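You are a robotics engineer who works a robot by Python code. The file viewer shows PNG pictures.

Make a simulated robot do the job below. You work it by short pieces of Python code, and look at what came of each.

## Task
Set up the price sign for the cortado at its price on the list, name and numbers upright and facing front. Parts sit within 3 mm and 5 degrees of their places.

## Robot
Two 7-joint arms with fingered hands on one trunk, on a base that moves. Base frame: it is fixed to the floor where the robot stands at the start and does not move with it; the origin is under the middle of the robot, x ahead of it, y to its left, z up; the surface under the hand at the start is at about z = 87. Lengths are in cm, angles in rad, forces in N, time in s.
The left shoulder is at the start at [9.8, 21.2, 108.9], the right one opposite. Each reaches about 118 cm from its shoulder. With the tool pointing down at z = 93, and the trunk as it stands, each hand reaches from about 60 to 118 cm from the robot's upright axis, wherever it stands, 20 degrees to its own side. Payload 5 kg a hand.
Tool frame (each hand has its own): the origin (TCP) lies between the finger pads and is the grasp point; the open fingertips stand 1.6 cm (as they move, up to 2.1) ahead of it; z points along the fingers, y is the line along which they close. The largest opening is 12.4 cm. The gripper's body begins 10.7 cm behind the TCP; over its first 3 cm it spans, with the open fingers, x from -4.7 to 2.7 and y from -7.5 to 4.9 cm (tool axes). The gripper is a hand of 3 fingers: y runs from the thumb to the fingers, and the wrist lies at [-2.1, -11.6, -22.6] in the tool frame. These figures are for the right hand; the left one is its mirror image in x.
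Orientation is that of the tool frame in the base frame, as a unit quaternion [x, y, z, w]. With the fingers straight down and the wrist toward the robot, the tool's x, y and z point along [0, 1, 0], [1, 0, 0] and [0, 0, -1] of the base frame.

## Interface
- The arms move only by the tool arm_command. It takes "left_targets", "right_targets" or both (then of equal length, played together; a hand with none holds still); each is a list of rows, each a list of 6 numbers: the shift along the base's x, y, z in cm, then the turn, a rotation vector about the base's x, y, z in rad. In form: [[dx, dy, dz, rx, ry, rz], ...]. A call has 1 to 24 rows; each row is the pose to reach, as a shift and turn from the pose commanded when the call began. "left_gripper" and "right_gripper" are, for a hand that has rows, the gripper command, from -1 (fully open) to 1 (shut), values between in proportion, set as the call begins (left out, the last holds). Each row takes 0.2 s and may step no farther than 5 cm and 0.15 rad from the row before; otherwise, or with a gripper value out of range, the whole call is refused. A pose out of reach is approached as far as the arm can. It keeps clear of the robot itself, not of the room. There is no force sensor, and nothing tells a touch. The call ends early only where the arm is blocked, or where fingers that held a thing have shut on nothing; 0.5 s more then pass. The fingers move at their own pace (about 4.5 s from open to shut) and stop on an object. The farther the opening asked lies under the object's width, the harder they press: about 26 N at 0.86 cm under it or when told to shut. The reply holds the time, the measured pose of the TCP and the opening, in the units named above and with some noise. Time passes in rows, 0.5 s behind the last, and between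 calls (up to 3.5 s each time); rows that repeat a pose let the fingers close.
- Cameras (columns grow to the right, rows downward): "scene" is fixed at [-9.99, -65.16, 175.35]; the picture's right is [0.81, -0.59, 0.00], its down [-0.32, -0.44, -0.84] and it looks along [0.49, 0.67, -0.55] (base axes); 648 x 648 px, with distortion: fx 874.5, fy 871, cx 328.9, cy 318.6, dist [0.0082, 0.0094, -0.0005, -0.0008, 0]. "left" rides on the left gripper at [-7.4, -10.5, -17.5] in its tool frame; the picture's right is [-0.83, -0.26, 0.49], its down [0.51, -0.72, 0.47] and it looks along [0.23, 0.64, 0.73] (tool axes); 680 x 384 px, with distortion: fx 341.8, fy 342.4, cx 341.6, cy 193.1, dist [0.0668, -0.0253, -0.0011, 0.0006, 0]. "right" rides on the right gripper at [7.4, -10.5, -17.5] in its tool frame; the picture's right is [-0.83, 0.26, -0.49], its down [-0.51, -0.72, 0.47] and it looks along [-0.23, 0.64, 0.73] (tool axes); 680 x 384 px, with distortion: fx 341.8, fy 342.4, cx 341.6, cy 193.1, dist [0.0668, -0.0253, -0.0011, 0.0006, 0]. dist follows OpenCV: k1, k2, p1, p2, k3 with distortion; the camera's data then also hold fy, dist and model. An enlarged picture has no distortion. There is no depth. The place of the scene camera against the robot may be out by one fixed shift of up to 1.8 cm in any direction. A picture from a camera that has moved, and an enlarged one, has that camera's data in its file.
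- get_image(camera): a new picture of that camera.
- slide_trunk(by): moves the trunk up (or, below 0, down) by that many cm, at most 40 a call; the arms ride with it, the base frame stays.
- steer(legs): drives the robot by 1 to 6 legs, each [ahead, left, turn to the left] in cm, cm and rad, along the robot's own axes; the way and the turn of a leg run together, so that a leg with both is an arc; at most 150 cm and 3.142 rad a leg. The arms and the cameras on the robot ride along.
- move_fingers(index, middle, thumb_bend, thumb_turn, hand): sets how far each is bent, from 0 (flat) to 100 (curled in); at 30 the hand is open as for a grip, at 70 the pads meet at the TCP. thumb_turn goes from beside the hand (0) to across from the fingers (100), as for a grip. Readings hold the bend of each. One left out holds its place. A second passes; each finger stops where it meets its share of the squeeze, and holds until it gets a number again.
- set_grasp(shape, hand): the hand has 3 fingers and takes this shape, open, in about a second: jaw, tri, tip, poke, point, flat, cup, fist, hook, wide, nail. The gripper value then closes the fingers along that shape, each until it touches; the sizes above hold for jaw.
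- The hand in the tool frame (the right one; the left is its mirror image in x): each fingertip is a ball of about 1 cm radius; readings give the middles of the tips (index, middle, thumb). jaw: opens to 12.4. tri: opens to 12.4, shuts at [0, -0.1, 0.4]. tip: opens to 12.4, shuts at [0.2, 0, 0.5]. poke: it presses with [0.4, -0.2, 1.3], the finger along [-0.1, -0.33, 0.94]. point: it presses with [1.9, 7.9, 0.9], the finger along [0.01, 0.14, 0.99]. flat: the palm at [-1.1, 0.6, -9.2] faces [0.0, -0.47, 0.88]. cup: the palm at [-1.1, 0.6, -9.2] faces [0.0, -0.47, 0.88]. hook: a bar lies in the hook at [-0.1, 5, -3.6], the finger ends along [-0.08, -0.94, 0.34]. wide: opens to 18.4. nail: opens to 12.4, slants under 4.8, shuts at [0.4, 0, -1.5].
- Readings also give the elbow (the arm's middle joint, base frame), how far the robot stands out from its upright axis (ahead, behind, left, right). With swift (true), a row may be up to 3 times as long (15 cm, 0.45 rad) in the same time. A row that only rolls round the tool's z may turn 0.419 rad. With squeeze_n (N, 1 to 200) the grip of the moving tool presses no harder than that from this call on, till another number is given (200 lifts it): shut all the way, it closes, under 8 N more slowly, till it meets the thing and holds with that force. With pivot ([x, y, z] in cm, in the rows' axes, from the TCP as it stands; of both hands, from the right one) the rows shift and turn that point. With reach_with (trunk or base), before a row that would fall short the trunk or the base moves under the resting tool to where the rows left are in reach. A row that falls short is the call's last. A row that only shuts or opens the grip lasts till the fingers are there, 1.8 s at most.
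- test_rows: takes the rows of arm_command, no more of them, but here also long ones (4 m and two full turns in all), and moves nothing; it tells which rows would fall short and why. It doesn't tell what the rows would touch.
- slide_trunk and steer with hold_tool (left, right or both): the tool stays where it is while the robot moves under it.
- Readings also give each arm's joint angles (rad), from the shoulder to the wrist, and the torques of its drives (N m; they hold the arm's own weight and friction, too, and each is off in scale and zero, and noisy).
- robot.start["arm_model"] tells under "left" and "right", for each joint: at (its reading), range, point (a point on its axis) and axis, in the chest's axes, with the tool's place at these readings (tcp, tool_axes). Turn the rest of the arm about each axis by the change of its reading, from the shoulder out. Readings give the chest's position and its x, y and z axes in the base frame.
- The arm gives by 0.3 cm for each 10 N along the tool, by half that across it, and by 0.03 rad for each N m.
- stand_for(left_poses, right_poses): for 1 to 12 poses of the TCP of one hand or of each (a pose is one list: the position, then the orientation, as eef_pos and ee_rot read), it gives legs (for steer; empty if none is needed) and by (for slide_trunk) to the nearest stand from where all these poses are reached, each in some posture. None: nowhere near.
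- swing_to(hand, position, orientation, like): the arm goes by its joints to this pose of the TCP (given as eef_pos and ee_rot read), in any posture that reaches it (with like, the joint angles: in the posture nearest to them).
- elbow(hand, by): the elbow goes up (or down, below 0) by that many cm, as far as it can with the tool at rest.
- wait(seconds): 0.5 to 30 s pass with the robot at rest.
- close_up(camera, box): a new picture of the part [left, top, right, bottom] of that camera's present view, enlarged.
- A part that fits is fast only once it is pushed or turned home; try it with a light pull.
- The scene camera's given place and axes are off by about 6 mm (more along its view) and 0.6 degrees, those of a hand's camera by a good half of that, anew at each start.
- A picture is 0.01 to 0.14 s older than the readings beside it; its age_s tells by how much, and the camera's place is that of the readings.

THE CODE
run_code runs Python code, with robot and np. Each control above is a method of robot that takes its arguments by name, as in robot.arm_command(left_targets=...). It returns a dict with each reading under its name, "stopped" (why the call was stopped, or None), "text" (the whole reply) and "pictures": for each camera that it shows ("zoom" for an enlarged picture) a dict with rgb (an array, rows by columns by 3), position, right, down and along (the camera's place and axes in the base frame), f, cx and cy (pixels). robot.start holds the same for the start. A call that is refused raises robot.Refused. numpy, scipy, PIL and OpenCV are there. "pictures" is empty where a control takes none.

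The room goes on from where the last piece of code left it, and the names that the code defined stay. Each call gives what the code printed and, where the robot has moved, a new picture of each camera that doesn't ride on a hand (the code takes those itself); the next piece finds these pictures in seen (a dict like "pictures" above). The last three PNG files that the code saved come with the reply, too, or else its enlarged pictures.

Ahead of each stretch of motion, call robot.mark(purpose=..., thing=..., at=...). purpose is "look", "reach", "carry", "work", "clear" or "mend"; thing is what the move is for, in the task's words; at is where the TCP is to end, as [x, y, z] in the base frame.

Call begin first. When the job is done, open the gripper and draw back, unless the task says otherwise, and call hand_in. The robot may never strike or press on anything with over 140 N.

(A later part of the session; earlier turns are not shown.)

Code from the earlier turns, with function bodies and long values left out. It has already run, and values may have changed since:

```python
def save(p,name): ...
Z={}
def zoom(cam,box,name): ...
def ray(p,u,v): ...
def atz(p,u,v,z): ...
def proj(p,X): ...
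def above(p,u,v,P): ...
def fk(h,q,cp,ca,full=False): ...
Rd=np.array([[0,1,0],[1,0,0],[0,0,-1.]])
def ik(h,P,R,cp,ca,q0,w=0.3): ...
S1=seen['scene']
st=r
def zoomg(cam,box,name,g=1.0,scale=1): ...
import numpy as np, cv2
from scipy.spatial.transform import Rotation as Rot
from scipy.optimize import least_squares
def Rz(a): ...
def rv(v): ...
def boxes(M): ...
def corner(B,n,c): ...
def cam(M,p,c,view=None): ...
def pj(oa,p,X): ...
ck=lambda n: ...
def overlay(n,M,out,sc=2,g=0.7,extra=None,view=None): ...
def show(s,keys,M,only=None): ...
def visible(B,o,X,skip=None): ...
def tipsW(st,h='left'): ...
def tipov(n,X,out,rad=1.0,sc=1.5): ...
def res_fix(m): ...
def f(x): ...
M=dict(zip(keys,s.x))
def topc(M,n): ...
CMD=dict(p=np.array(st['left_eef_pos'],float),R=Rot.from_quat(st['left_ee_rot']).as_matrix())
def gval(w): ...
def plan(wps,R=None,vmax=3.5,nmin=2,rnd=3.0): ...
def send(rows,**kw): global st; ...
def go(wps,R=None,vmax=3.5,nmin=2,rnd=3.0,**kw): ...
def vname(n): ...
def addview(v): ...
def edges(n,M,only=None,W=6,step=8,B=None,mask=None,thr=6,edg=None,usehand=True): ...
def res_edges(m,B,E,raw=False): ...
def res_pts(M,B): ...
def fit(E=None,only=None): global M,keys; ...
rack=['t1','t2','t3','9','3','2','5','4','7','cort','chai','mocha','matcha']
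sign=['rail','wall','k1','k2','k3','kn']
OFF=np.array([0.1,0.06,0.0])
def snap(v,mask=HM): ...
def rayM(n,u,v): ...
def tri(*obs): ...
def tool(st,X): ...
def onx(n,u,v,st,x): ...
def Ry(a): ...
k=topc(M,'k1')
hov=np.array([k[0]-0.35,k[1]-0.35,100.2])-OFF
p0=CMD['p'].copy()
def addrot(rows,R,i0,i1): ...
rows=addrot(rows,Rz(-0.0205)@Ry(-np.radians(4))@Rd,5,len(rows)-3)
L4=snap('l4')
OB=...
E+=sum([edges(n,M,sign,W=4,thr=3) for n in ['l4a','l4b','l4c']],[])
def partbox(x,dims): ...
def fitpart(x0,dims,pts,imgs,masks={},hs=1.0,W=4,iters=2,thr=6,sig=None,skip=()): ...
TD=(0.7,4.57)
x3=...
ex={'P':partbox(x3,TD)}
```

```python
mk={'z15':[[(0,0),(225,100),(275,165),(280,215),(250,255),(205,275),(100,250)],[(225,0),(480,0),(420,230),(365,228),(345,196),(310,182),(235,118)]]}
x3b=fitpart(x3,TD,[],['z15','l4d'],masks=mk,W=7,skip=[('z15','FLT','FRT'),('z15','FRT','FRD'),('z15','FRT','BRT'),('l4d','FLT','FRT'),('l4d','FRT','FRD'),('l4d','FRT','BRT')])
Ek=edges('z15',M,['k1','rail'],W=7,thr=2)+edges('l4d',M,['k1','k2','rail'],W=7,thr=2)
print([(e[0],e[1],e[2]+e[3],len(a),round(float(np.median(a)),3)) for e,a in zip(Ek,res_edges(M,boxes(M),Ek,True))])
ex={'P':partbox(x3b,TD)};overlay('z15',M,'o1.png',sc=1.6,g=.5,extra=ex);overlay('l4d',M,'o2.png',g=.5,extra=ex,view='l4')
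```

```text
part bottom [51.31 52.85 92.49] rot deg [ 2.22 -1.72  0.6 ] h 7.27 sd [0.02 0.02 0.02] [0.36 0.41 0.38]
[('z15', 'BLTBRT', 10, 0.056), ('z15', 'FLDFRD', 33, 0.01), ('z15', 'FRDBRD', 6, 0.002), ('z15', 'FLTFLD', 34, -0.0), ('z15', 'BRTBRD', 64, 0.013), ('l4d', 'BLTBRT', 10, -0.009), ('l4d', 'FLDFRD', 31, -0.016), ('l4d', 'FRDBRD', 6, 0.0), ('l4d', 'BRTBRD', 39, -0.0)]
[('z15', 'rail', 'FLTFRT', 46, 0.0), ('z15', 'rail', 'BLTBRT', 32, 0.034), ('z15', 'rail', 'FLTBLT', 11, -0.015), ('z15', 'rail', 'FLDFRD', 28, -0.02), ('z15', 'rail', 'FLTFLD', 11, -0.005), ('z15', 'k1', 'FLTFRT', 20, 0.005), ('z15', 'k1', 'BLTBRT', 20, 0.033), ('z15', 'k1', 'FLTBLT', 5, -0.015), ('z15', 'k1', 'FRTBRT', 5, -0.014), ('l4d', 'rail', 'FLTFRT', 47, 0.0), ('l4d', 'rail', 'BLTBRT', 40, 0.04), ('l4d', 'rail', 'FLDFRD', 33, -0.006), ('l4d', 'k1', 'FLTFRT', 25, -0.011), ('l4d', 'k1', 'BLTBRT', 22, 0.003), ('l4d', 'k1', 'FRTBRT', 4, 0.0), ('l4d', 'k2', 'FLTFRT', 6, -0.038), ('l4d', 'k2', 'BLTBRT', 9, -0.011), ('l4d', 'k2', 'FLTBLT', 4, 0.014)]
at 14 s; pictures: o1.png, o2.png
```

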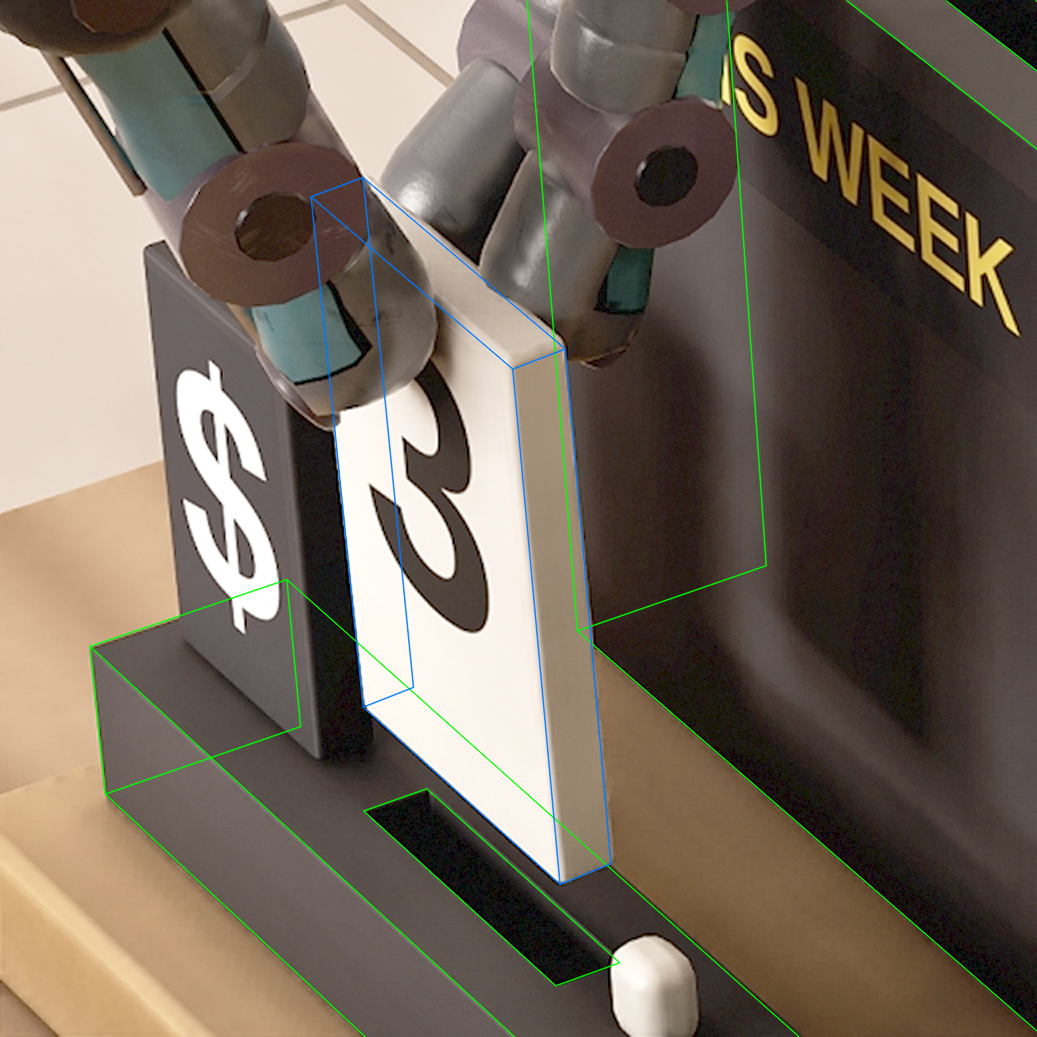

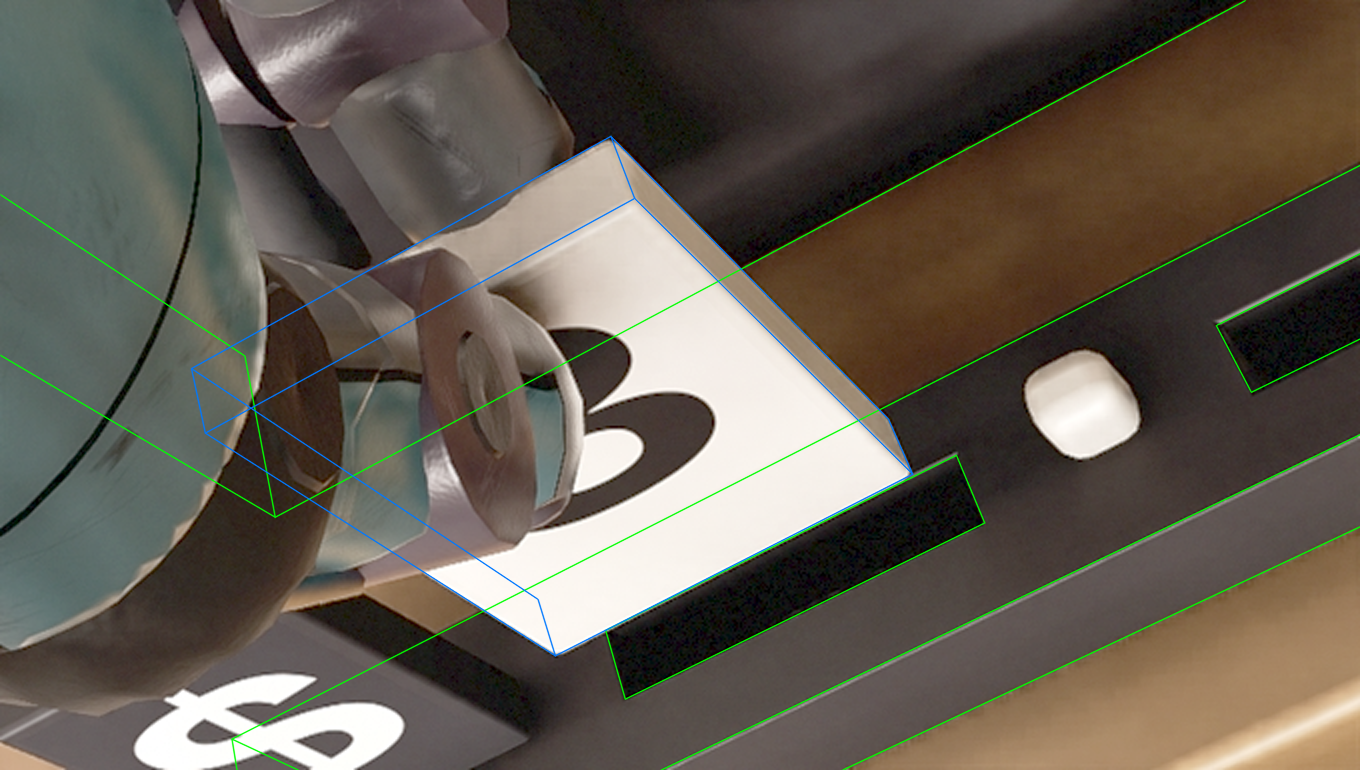

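```python
def movepart(x,goals,n=3,**kw):
    # goals: list of (bottom centre, R)
    R0=rv(x[3:6]);rows=[];prev=np.zeros(6)
    for j,(b,Rt) in enumerate(goals):
        D=Rt@R0.T;p=np.array(b)+D@(CMD['p']+OFF-x[:3])-OFF;row=np.r_[p-CMD['p'],Rot.from_matrix(D).as_rotvec()]
        m=n[j] if np.ndim(n) else n
        rows+=[prev+(row-prev)*(i+1)/m for i in range(m)];prev=row
    send(rows,**kw);return np.r_[b,Rot.from_matrix(Rt).as_rotvec(),x[6]]
x3=(x3+x3b)/2
Rt=Rz(M['sa'])@Ry(np.radians(-1.0))
xp=movepart(x3,[(topc(M,'k1')+[0,0,.3],Rt)],3)
cnt=[5,17]
def polyhull(n,X): return cv2.convexHull(pj(cam(M,Z[n],ck(n),vname(n)),Z[n],X).astype(np.float32))[:,0].tolist()
def fingermask(n):
    T=tipsW(st);R=Rot.from_quat(st['left_ee_rot']).as_matrix();sp=np.random.RandomState(0).randn(80,3);sp/=np.linalg.norm(sp,axis=1)[:,None]
    return [polyhull(n,np.r_[T[2]+1.25*sp,T[2]+R@[0,-1.1,-1.6]+1.7*sp,T[2]+R@[0,-3,-5]+2*sp])]
def measure(x0,dims,k,local=True,half=36,box=None):
    v='l%d'%cnt[0];zn='z%d'%cnt[1];cnt[0]+=1;cnt[1]+=1
    p=snap(v);addview(v);zoomg('left',[300,160,680,384],v+'c',.55);zoomg('left',[300,10,680,260],v+'b',.55);zoomg('left',box or [310,205,450,325],v+'d',.55)
    c=proj(S1,x0[:3]+[0,0,3])[0];zoomg('scene',[int(c[0]-half),int(c[1]-half),int(c[0]+half),int(c[1]+half)],zn,.55)
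    ks=[v+a+str(i) for a in 'tr' for i in range(3)]
    for W in(6,4):
        Ev=sum([edges(v+n,M,sign if k[0]=='k' else [b for b in rack if b not in GONE],W=W,thr=3) for n in 'bc'],[]);B=boxes(M)
        def f(y):
            m=dict(M);m.update(zip(ks,y));return np.r_[res_edges(m,B,Ev),y/[.08,.08,.08,.002,.002,.002]]
        y=least_squares(f,np.array([M[a] for a in ks]),x_scale=[.04]*3+[.001]*3).x;M.update(zip(ks,y))
    EV[v]=Ev;print(v,zn,'view corr',y[:3],y[3:]*1000)
    sk=[(n,a,b) for n in(zn,v+'d') for a,b in[('FLT','FRT'),('FRT','BRT')]]
    x=fitpart(x0,dims,[],[zn,v+'d'],masks={zn:fingermask(zn)},W=12,iters=3,skip=sk,sig=[.3,.3,.3,.03,.03,.03,.05],thr=8)
    print('pocket',topc(M,k),'diff',x[:3]-topc(M,k),'top in tool',tool(st,x[:3]+rv(x[3:6])[:,2]*x[6]))
    ex={'P':partbox(x,dims)};overlay(zn,M,'o1.png',sc=1.4,g=.5,extra=ex);overlay(v+'d',M,'o2.png',g=.5,extra=ex,view=v,sc=1.6)
    return x
EV={};GONE=['3']
x3=measure(xp,TD,'k1')
```

```text
stopped None t 15.3 cmd [50.83 52.44 99.25] meas [50.76, 52.39, 99.11] rot(mrad) [-46.68 -52.34 -49.51] w 0.29 
 tips [[-0.87, 1.1, 0.47], [1.57, 1.04, 0.52], [-0.02, -1.17, 0.3]] bend [69.0, 69.0, 69.0, 100.0] 
 q [1.71, 1.316, -0.641, 1.285, 1.477, -1.285, -0.169] tau [37.48, 20.17, 14.91, 6.45, 0.43, 1.29, 0.18] elbow [-2.01, 46.77, 104.83] chest [-17.2, -20.2, 110.02]
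l5 z17 view corr [ 0.2   0.06 -0.  ] [ 1.12 -1.2  -0.58]
part bottom [51.14 52.55 91.43] rot deg [-0.23 -1.05 -0.94] h 7.32 sd [0.02 0.02 0.02] [0.25 0.26 0.31]
[('z17', 'BLTBRT', 29, 0.033), ('z17', 'FLDFRD', 30, 0.0), ('z17', 'FRDBRD', 6, 0.005), ('z17', 'FLTFLD', 37, 0.001), ('z17', 'FRTFRD', 64, 0.014), ('z17', 'BRTBRD', 62, 0.01), ('l5d', 'BLTBRT', 7, -0.005), ('l5d', 'FLDFRD', 27, -0.012), ('l5d', 'FRDBRD', 5, -0.0), ('l5d', 'FRTFRD', 35, 0.006), ('l5d', 'BRTBRD', 36, 0.0)]
pocket [51.14 52.63 91.23] diff [-0.   -0.09  0.19] top in tool [0.22 0.22 0.37]
at 15 s; pictures: scene, z17.png, o1.png, o2.png
```

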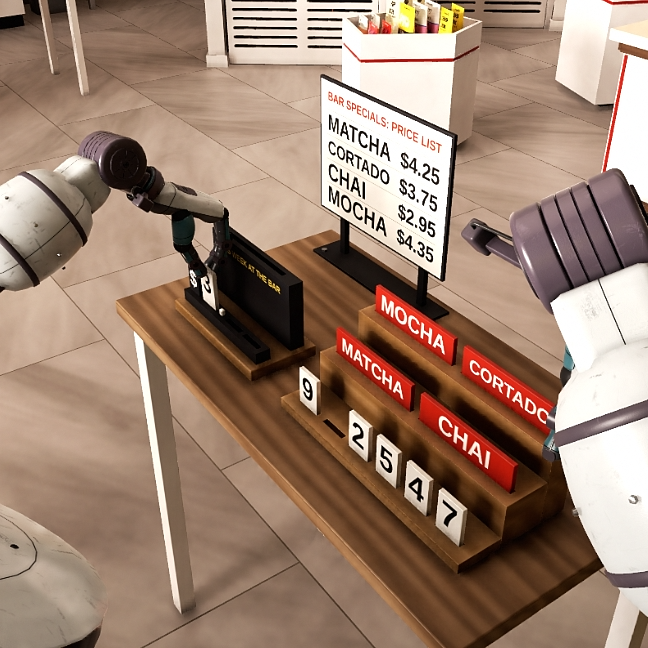

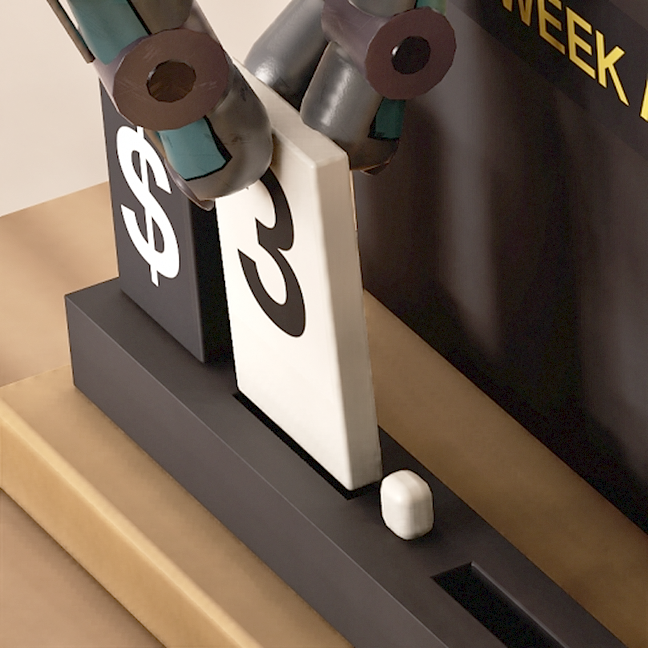

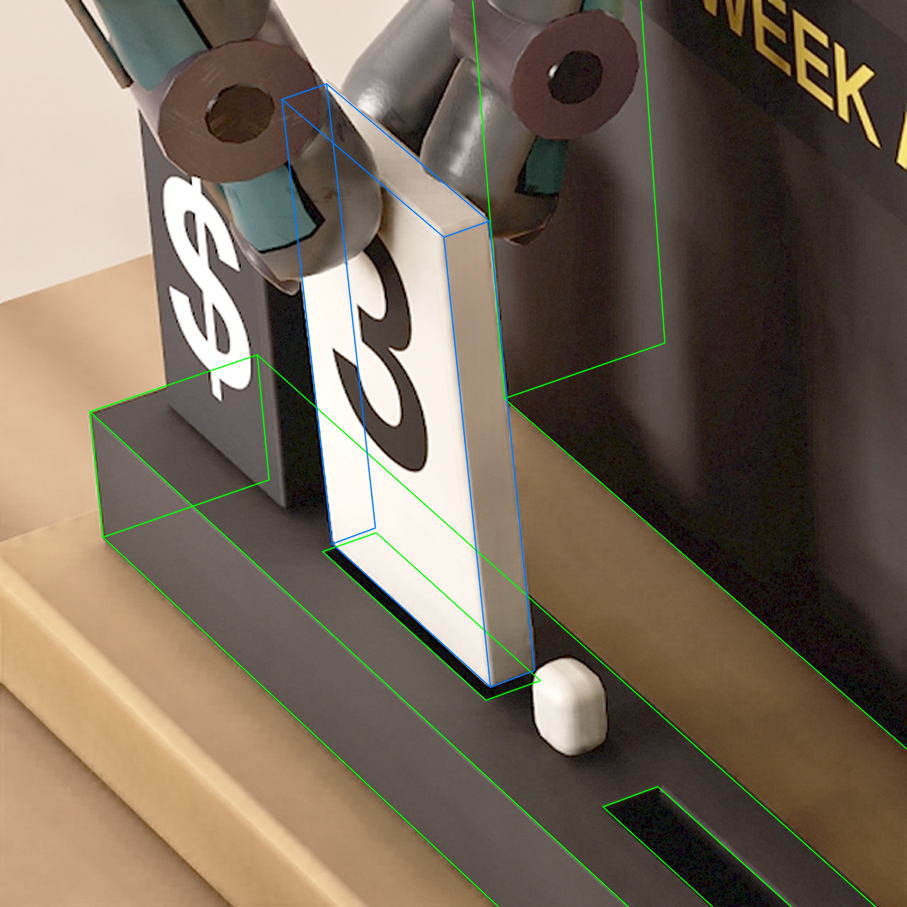

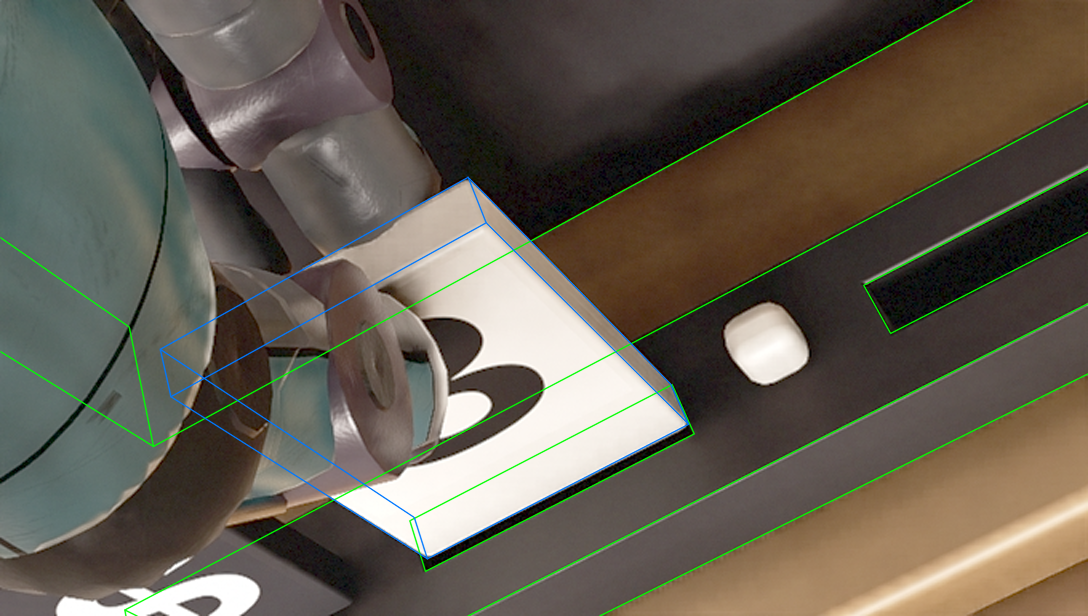

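```python
def atzM(n,u,v,z):
    o,d=rayM(n,u,v);return o+d*(z-o[2])/d[2]
def aboveM(n,u,v,P):
    o,d=rayM(n,u,v);return o+d*np.dot(P[:2]-o[:2],d[:2])/np.dot(d[:2],d[:2])
a=atzM('z7',161,222,91.23);print('$ top',a,aboveM('z7',148,68,a))
k=topc(M,'k1')
robot.mark(purpose='work',thing='number tile 3',at=(CMD['p']-[0,0,1.0]).tolist())
xp=movepart(x3,[(k+[0,0,.15],Rt),(k+[0,0,-.8],Rt)],[1,4])
def vis_part(x0,dims,k,half=36,box=None,zn_only=False):
    # fit only the part that shows over the pocket
    top=x0[:3]+rv(x0[3:6])[:,2]*x0[6];kz=topc(M,k)[2];h=top[2]-kz;x1=np.r_[top-rv(x0[3:6])[:,2]*h,x0[3:6],h]
    v='l%d'%cnt[0];zn='z%d'%cnt[1];cnt[0]+=1;cnt[1]+=1
    p=snap(v);addview(v);zoomg('left',[300,160,680,384],v+'c',.55);zoomg('left',[300,10,680,260],v+'b',.55);zoomg('left',box or [310,205,450,325],v+'d',.55)
    c=proj(S1,x0[:3]+[0,0,5])[0];zoomg('scene',[int(c[0]-half),int(c[1]-half),int(c[0]+half),int(c[1]+half)],zn,.55)
    ks=[v+a+str(i) for a in 'tr' for i in range(3)]
    for W in(6,4):
        Ev=sum([edges(v+n,M,sign if k[0]=='k' else [b for b in rack if b not in GONE],W=W,thr=3) for n in 'bc'],[]);B=boxes(M)
        def f(y):
            m=dict(M);m.update(zip(ks,y));return np.r_[res_edges(m,B,Ev),y/[.08,.08,.08,.002,.002,.002]]
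        y=least_squares(f,np.array([M[a] for a in ks]),x_scale=[.04]*3+[.001]*3).x;M.update(zip(ks,y))
    EV[v]=Ev;print(v,zn,'view corr',y[:3],y[3:]*1000)
    sk=[(n,a,b) for n in(zn,v+'d') for a,b in[('FLT','FRT'),('FRT','BRT')]]
    x=fitpart(x1,dims,[],[zn,v+'d'],masks={zn:fingermask(zn)},W=12,iters=3,skip=sk,sig=[.3,.3,.3,.03,.03,.03,.5],thr=8)
    T=x[:3]+rv(x[3:6])[:,2]*x[6];print('pocket',topc(M,k),'diff',x[:3]-topc(M,k),'top',T,'top in tool',tool(st,T))
    ex={'P':partbox(x,dims)};overlay(zn,M,'o1.png',sc=1.4,g=.5,extra=ex);overlay(v+'d',M,'o2.png',g=.5,extra=ex,view=v,sc=1.6)
    return x
xv=vis_part(xp,TD,'k1',half=45)
```

```text
$ top [50.9  56.27 91.23] [50.93 56.25 96.78]
stopped None t 16.8 cmd [50.84 52.49 98.25] meas [50.8, 52.53, 98.37] rot(mrad) [-35.36 -60.83 -49.51] w 0.27 
 tips [[-0.87, 1.1, 0.47], [1.59, 0.98, 0.54], [-0.06, -1.32, 0.36]] bend [69.0, 69.0, 69.0, 100.0] 
 q [1.688, 1.325, -0.641, 1.297, 1.478, -1.258, -0.168] tau [34.19, 19.72, 13.8, 6.65, 0.39, 1.56, 0.21] elbow [-2.9, 47.06, 104.87] chest [-17.3, -20.23, 110.15]
l6 z18 view corr [ 0.13  0.03 -0.04] [-1.09  0.76 -1.86]
part bottom [51.09 52.59 91.21] rot deg [ 0.1  -1.7  -0.23] h 6.80 sd [0.02 0.02 0.02] [0.32 0.45 0.34]
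[('z18', 'BLTBRT', 24, 0.009), ('z18', 'FLDFRD', 24, 0.0), ('z18', 'FRDBRD', 5, 0.0), ('z18', 'FLTFLD', 26, -0.004), ('z18', 'FRTFRD', 47, 0.012), ('z18', 'BRTBRD', 42, 0.03), ('l6d', 'BLTBRT', 12, -0.003), ('l6d', 'FLDFRD', 26, -0.011), ('l6d', 'FRDBRD', 5, -0.008), ('l6d', 'FRTFRD', 33, 0.004), ('l6d', 'BRTBRD', 33, -0.007)]
pocket [51.14 52.63 91.23] diff [-0.06 -0.04 -0.02] top [50.88 52.58 98.  ] top in tool [0.07 0.06 0.37]
at 17 s; pictures: scene, z18.png, o1.png, o2.png
```

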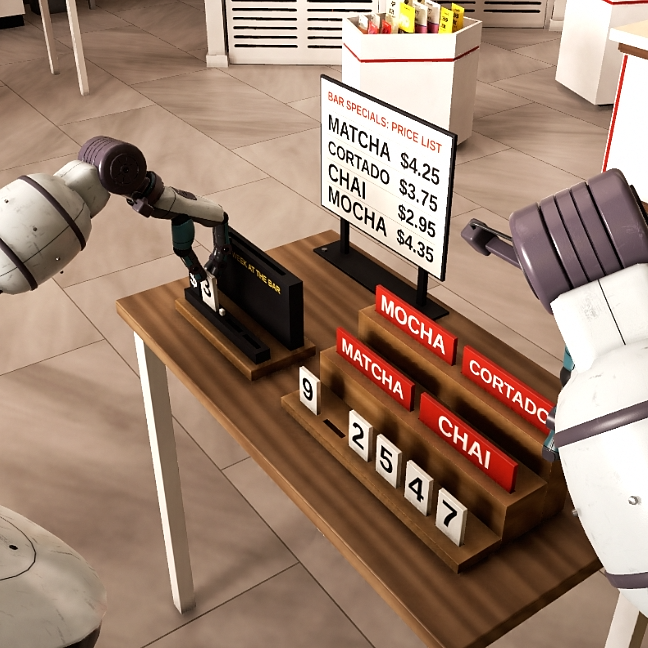

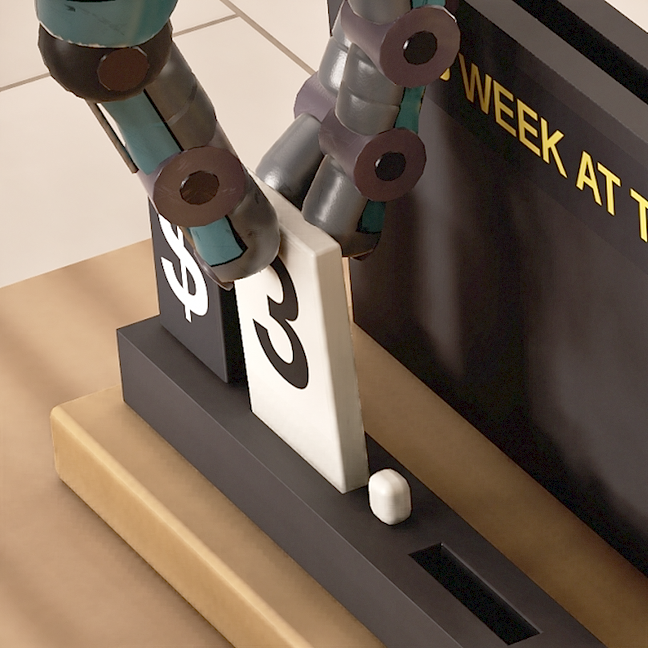

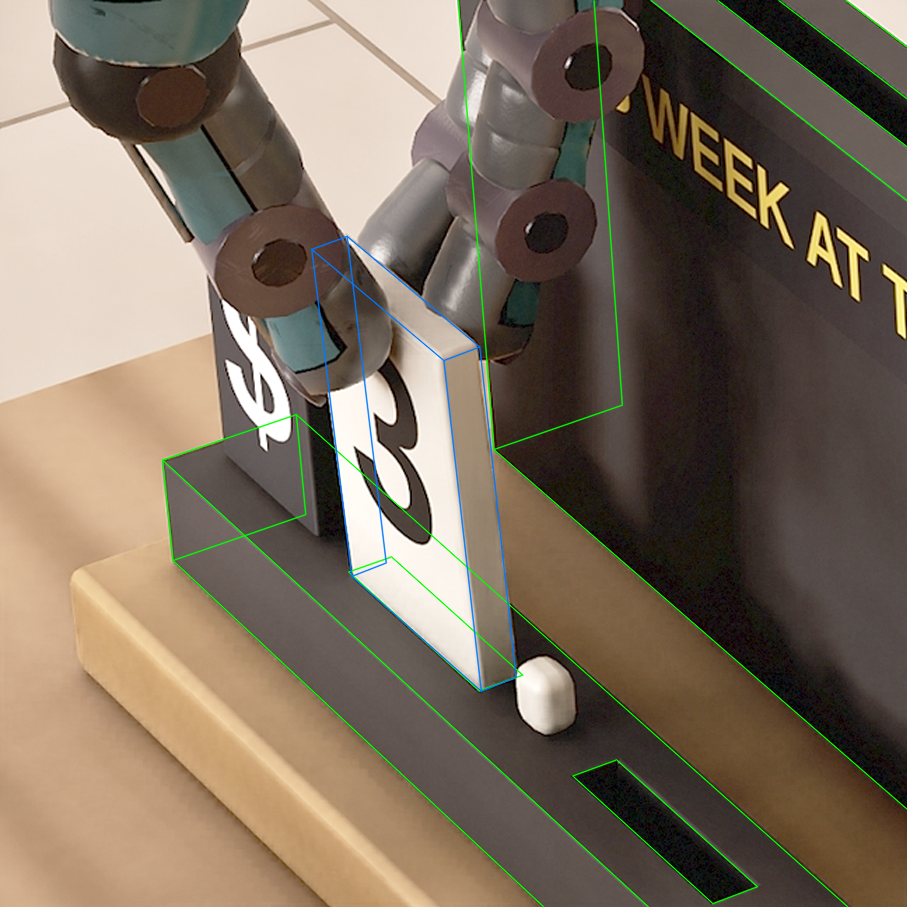

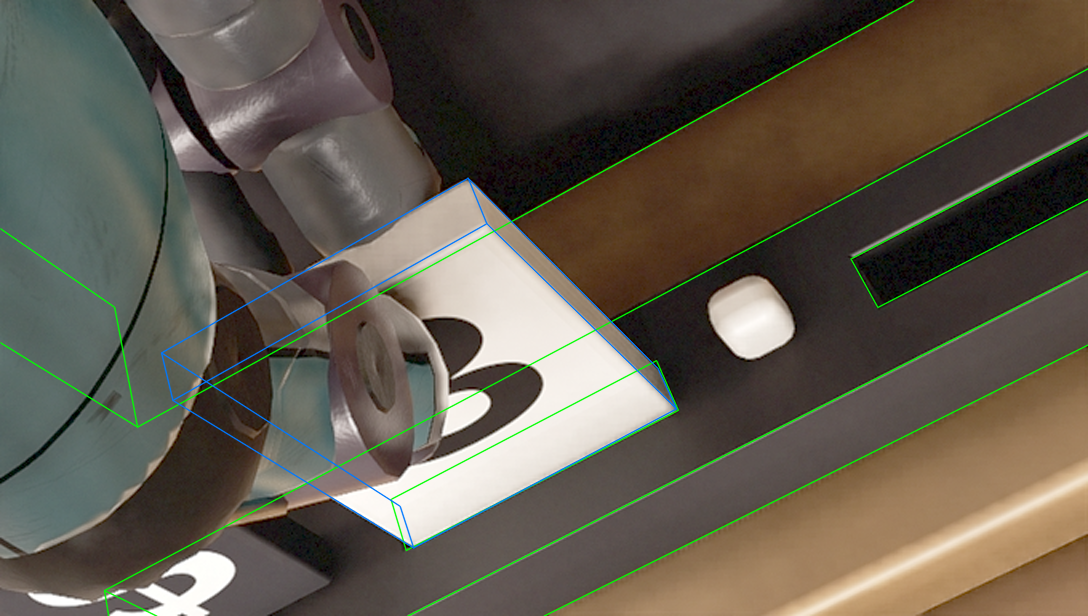

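```python
zoomg('scene',[205,200,250,245],'z19',.5,1.5);cnt[1]=20
zoomg('left',[255,120,365,240],'l6e',.45,1.6)
```

```text
at 17 s; pictures: z19.png, l6e.png
```

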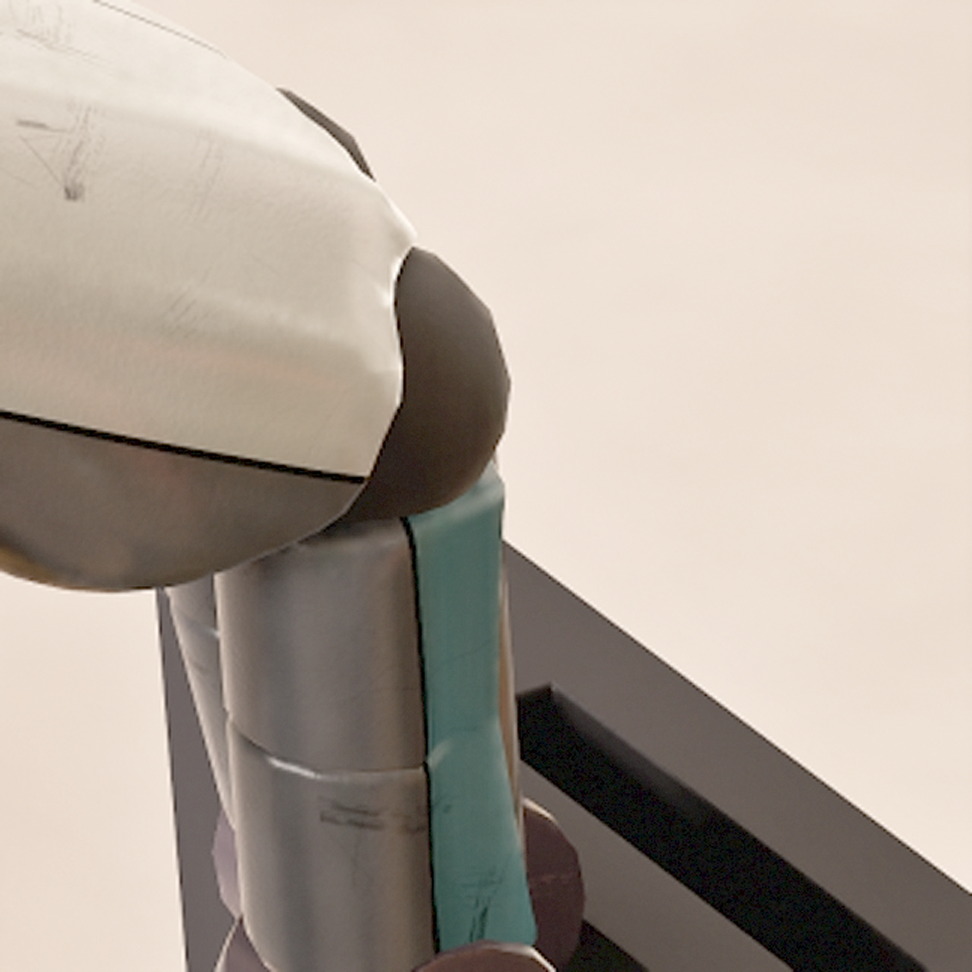

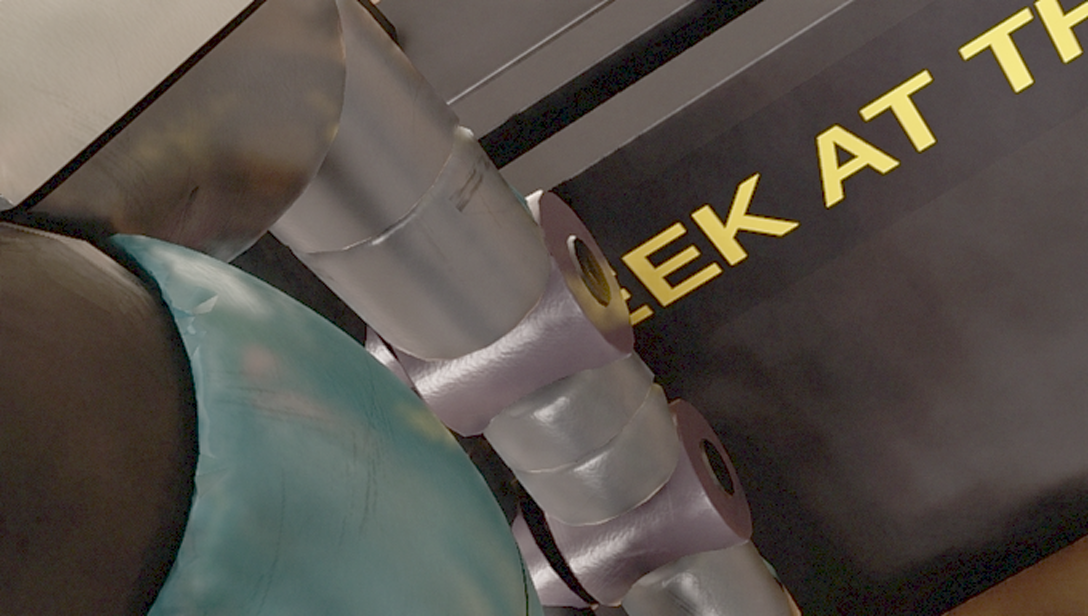

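```python
B=boxes(M);Rm=Rot.from_quat(st['left_ee_rot']).as_matrix()
for x in(0,.2,.4):
    for uv in[(584,890),(578,850),(580,935),(555,818),(525,799),(558,962)]:
        t=onx('z19',uv[0]/1.5,uv[1]/1.5,st,x);X=Rm@t+st['left_eef_pos'];print(x,uv,t,X,'gap',((corner(B,'wall','FRT')-X)@Rz(M['sa']))[[0,2]])
X,e=tri(('z18',422,49),('l6e',595/1.6,271/1.6));print(X,e,tool(st,X))
Ek=edges('z18',M,['k2','rail','wall','kn'],W=7,thr=2)+edges('z19',M,['wall','kn'],W=9,thr=1)
print([(e[0],e[1],e[2]+e[3],len(a),round(float(np.median(a)),3)) for e,a in zip(Ek,res_edges(M,boxes(M),Ek,True))])
```

```text
0 (584, 890) [ 0.    5.53 -3.84] [ 56.09  52.4  102.54] gap [ 0.38 -0.71]
0 (578, 850) [ 0.    5.53 -4.21] [ 56.06  52.42 102.91] gap [ 0.4  -1.07]
0 (580, 935) [ 0.    5.44 -3.47] [ 56.02  52.39 102.16] gap [ 0.45 -0.32]
0 (555, 818) [ 0.    5.37 -4.56] [ 55.88  52.44 103.25] gap [ 0.58 -1.41]
0 (525, 799) [ 0.    5.14 -4.81] [ 55.64  52.46 103.49] gap [ 0.83 -1.65]
0 (558, 962) [ 0.    5.22 -3.3 ] [ 55.8   52.4  101.98] gap [ 0.66 -0.15]
0.2 (584, 890) [ 0.2   5.62 -3.73] [ 56.19  52.59 102.43] gap [ 0.27 -0.59]
0.2 (578, 850) [ 0.2   5.62 -4.09] [ 56.17  52.61 102.79] gap [ 0.3  -0.95]
0.2 (580, 935) [ 0.2   5.53 -3.35] [ 56.12  52.59 102.04] gap [ 0.34 -0.2 ]
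0.2 (555, 818) [ 0.2   5.46 -4.44] [ 55.99  52.63 103.13] gap [ 0.47 -1.29]
0.2 (525, 799) [ 0.2   5.23 -4.7 ] [ 55.74  52.65 103.37] gap [ 0.72 -1.53]
0.2 (558, 962) [ 0.2   5.31 -3.18] [ 55.91  52.59 101.86] gap [ 0.56 -0.03]
0.4 (584, 890) [ 0.4   5.71 -3.61] [ 56.3   52.79 102.31] gap [ 0.17 -0.47]
0.4 (578, 850) [ 0.4   5.71 -3.97] [ 56.28  52.8  102.67] gap [ 0.19 -0.83]
0.4 (580, 935) [ 0.4   5.62 -3.23] [ 56.23  52.78 101.92] gap [ 0.24 -0.08]
0.4 (555, 818) [ 0.4   5.55 -4.32] [ 56.1   52.82 103.01] gap [ 0.37 -1.17]
0.4 (525, 799) [ 0.4   5.32 -4.58] [ 55.85  52.84 103.25] gap [ 0.62 -1.42]
0.4 (558, 962) [ 0.4   5.4  -3.06] [ 56.02  52.78 101.74] gap [0.45 0.09]
[ 53.7   50.23 102.58] [np.float64(0.04), np.float64(0.04)] [-2.29  3.26 -3.94]
[('z18', 'rail', 'FLTFRT', 59, 0.006), ('z18', 'rail', 'BLTBRT', 60, 0.037), ('z18', 'rail', 'FLTBLT', 9, -0.006), ('z18', 'rail', 'FLDFRD', 46, -0.019), ('z18', 'rail', 'FLTFLD', 9, -0.006), ('z18', 'wall', 'FLTFRT', 26, -0.012), ('z18', 'wall', 'BLTBRT', 3, 0.012), ('z18', 'wall', 'FLDFRD', 49, -0.006), ('z18', 'wall', 'FLTFLD', 38, 0.0), ('z18', 'k2', 'FLTFRT', 15, -0.018), ('z18', 'k2', 'BLTBRT', 16, -0.006), ('z18', 'k2', 'FLTBLT', 4, 0.0), ('z18', 'k2', 'FRTBRT', 2, 0.006), ('z18', 'kn', 'FLTFRT', 18, -0.006), ('z18', 'kn', 'BLTBRT', 12, 0.018), ('z19', 'wall', 'FLTFRT', 54, 0.0), ('z19', 'wall', 'BLTBRT', 57, 0.012), ('z19', 'wall', 'FLTBLT', 25, -0.05), ('z19', 'wall', 'FLTFLD', 30, 0.0), ('z19', 'kn', 'FLTFRT', 35, -0.003), ('z19', 'kn', 'BLTBRT', 39, 0.021), ('z19', 'kn', 'FLTBLT', 7, -0.022)]
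at 17 s; pictures: none, as the robot has not moved
```

```python
go([CMD['p']+[-0.03,0,-0.7]],Ry(np.radians(-4))@CMD['R'],nmin=4)
xe=xv.copy();xe[6]-=0.8
xv=vis_part(xe,TD,'k1',half=45)
```

```text
stopped None t 18.0 cmd [50.81 52.49 97.55] meas [50.89, 52.49, 97.58] rot(mrad) [ -35.38 -123.13  -46.7 ] w 0.27 
 tips [[-0.87, 1.1, 0.47], [1.57, 1.06, 0.46], [0.08, -1.25, 0.28]] bend [69.0, 69.0, 69.0, 100.0] 
 q [1.616, 1.37, -0.628, 1.34, 1.524, -1.147, -0.164] tau [35.37, 23.32, 15.93, 5.86, 0.58, 1.44, 0.09] elbow [-4.22, 47.3, 105.08] chest [-17.25, -20.19, 110.15]
l7 z20 view corr [ 0.23 -0.02 -0.16] [ 0.01  0.59 -0.55]
part bottom [51.1  52.6  91.19] rot deg [ 0.   -0.32 -1.  ] h 5.92 sd [0.02 0.02 0.03] [0.35 0.46 0.35]
[('z20', 'BLTBRT', 24, 0.023), ('z20', 'FLDFRD', 24, -0.006), ('z20', 'FRDBRD', 5, 0.01), ('z20', 'FLTFLD', 21, 0.013), ('z20', 'FRTFRD', 41, 0.031), ('z20', 'BRTBRD', 38, 0.013), ('l7d', 'BLTBRT', 11, -0.006), ('l7d', 'FLDFRD', 26, -0.012), ('l7d', 'FRDBRD', 5, -0.005), ('l7d', 'FRTFRD', 33, 0.005), ('l7d', 'BRTBRD', 33, -0.005)]
pocket [51.14 52.63 91.23] diff [-0.05 -0.04 -0.04] top [51.06 52.6  97.11] top in tool [0.13 0.11 0.48]
at 18 s; pictures: scene, z20.png, o1.png, o2.png
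```

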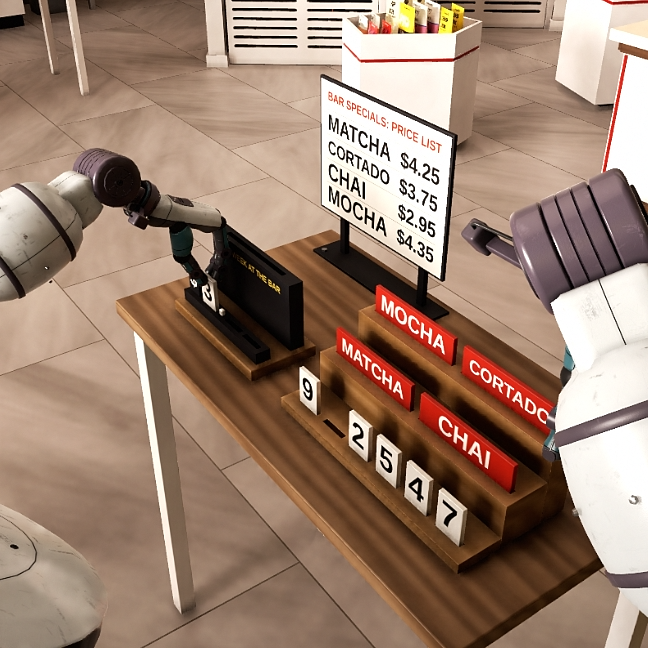

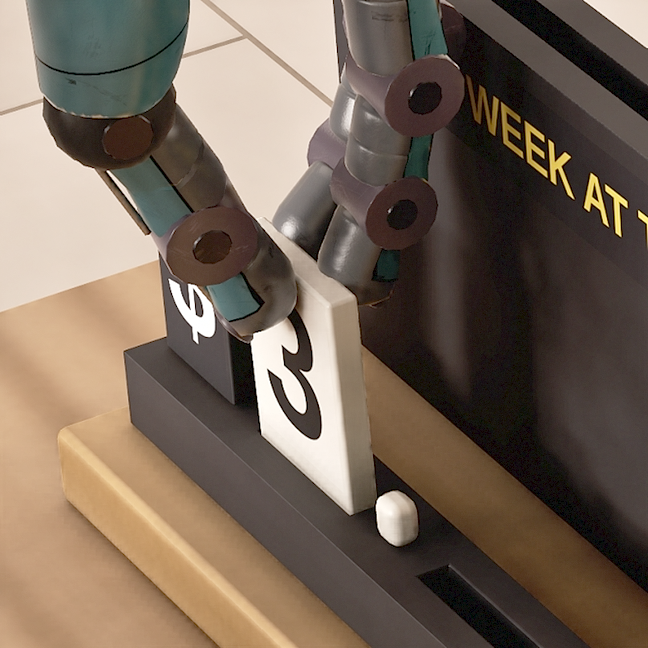

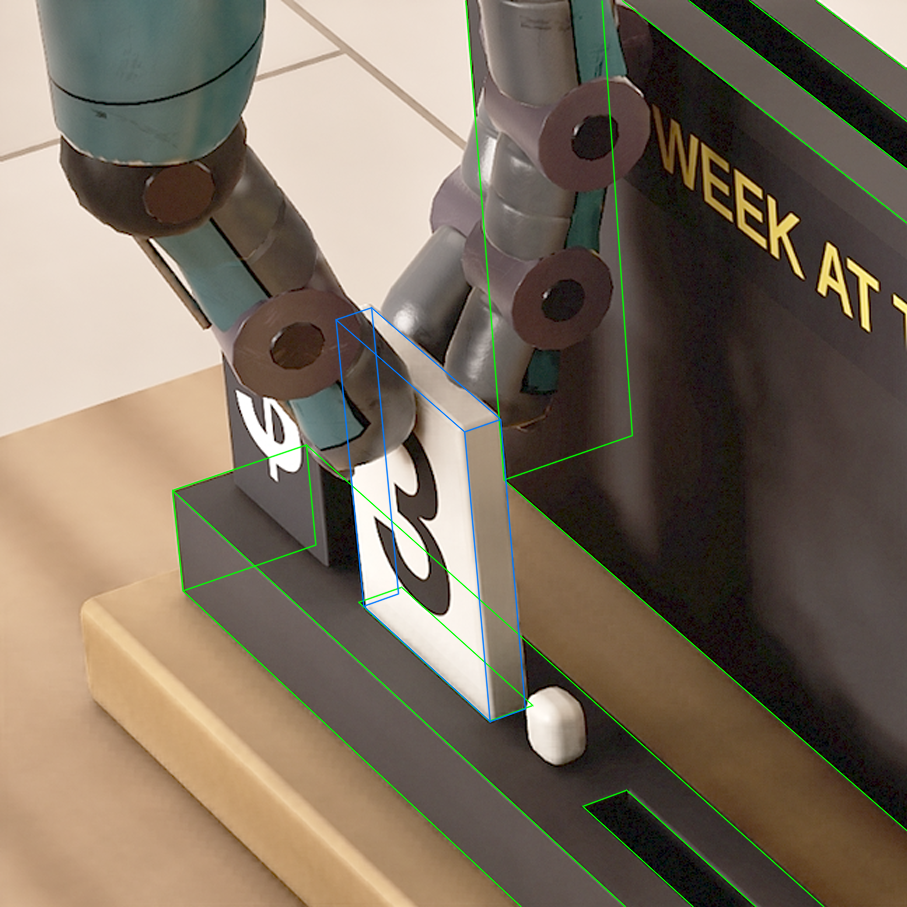

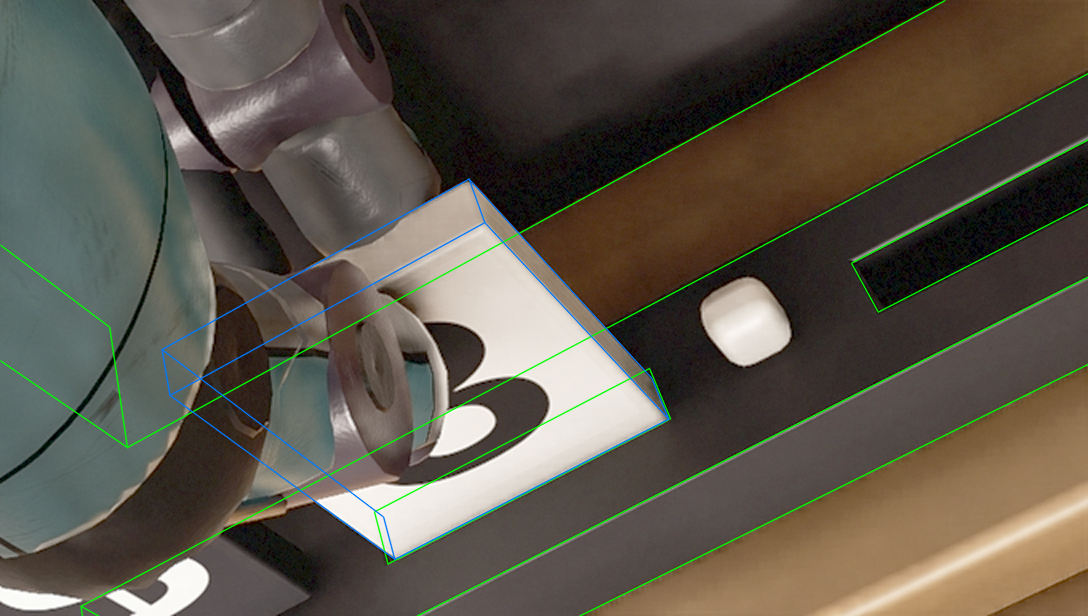

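```python
go([CMD['p']+[-0.03,0,-0.7]],Ry(np.radians(-1.5))@CMD['R'],nmin=3)
xe=xv.copy();xe[6]-=0.35
xv=vis_part(xe,TD,'k1',half=45)
```

```text
stopped None t 18.9 cmd [50.78 52.49 96.85] meas [50.77, 52.62, 97.27] rot(mrad) [ -36.8  -144.39  -48.13] w 0.29 
 tips [[-0.87, 1.1, 0.47], [1.57, 1.06, 0.46], [0.08, -1.25, 0.28]] bend [69.0, 69.0, 69.0, 100.0] 
 q [1.585, 1.388, -0.625, 1.354, 1.546, -1.1, -0.166] tau [28.96, 23.64, 13.1, 6.18, 0.57, 1.09, 0.13] elbow [-5.31, 47.95, 105.22] chest [-17.26, -20.23, 110.15]
l8 z21 view corr [ 0.16 -0.02 -0.14] [ 0.05  1.33 -0.56]
part bottom [51.12 52.66 91.15] rot deg [-0.33 -1.47 -0.79] h 5.65 sd [0.02 0.02 0.02] [0.41 0.5  0.32]
[('z21', 'BLTBRT', 24, 0.017), ('z21', 'FLDFRD', 24, 0.006), ('z21', 'FRDBRD', 5, -0.002), ('z21', 'FLTFLD', 18, -0.003), ('z21', 'FRTFRD', 39, 0.007), ('z21', 'BRTBRD', 35, 0.007), ('l8d', 'BLTBRT', 11, -0.001), ('l8d', 'FLDFRD', 24, -0.011), ('l8d', 'FRDBRD', 5, 0.039), ('l8d', 'FRTFRD', 32, 0.006), ('l8d', 'BRTBRD', 32, -0.005)]
pocket [51.14 52.63 91.23] diff [-0.03  0.02 -0.08] top [50.97 52.69 96.8 ] top in tool [0.09 0.13 0.49]
at 19 s; pictures: scene, z21.png, o1.png, o2.png
```

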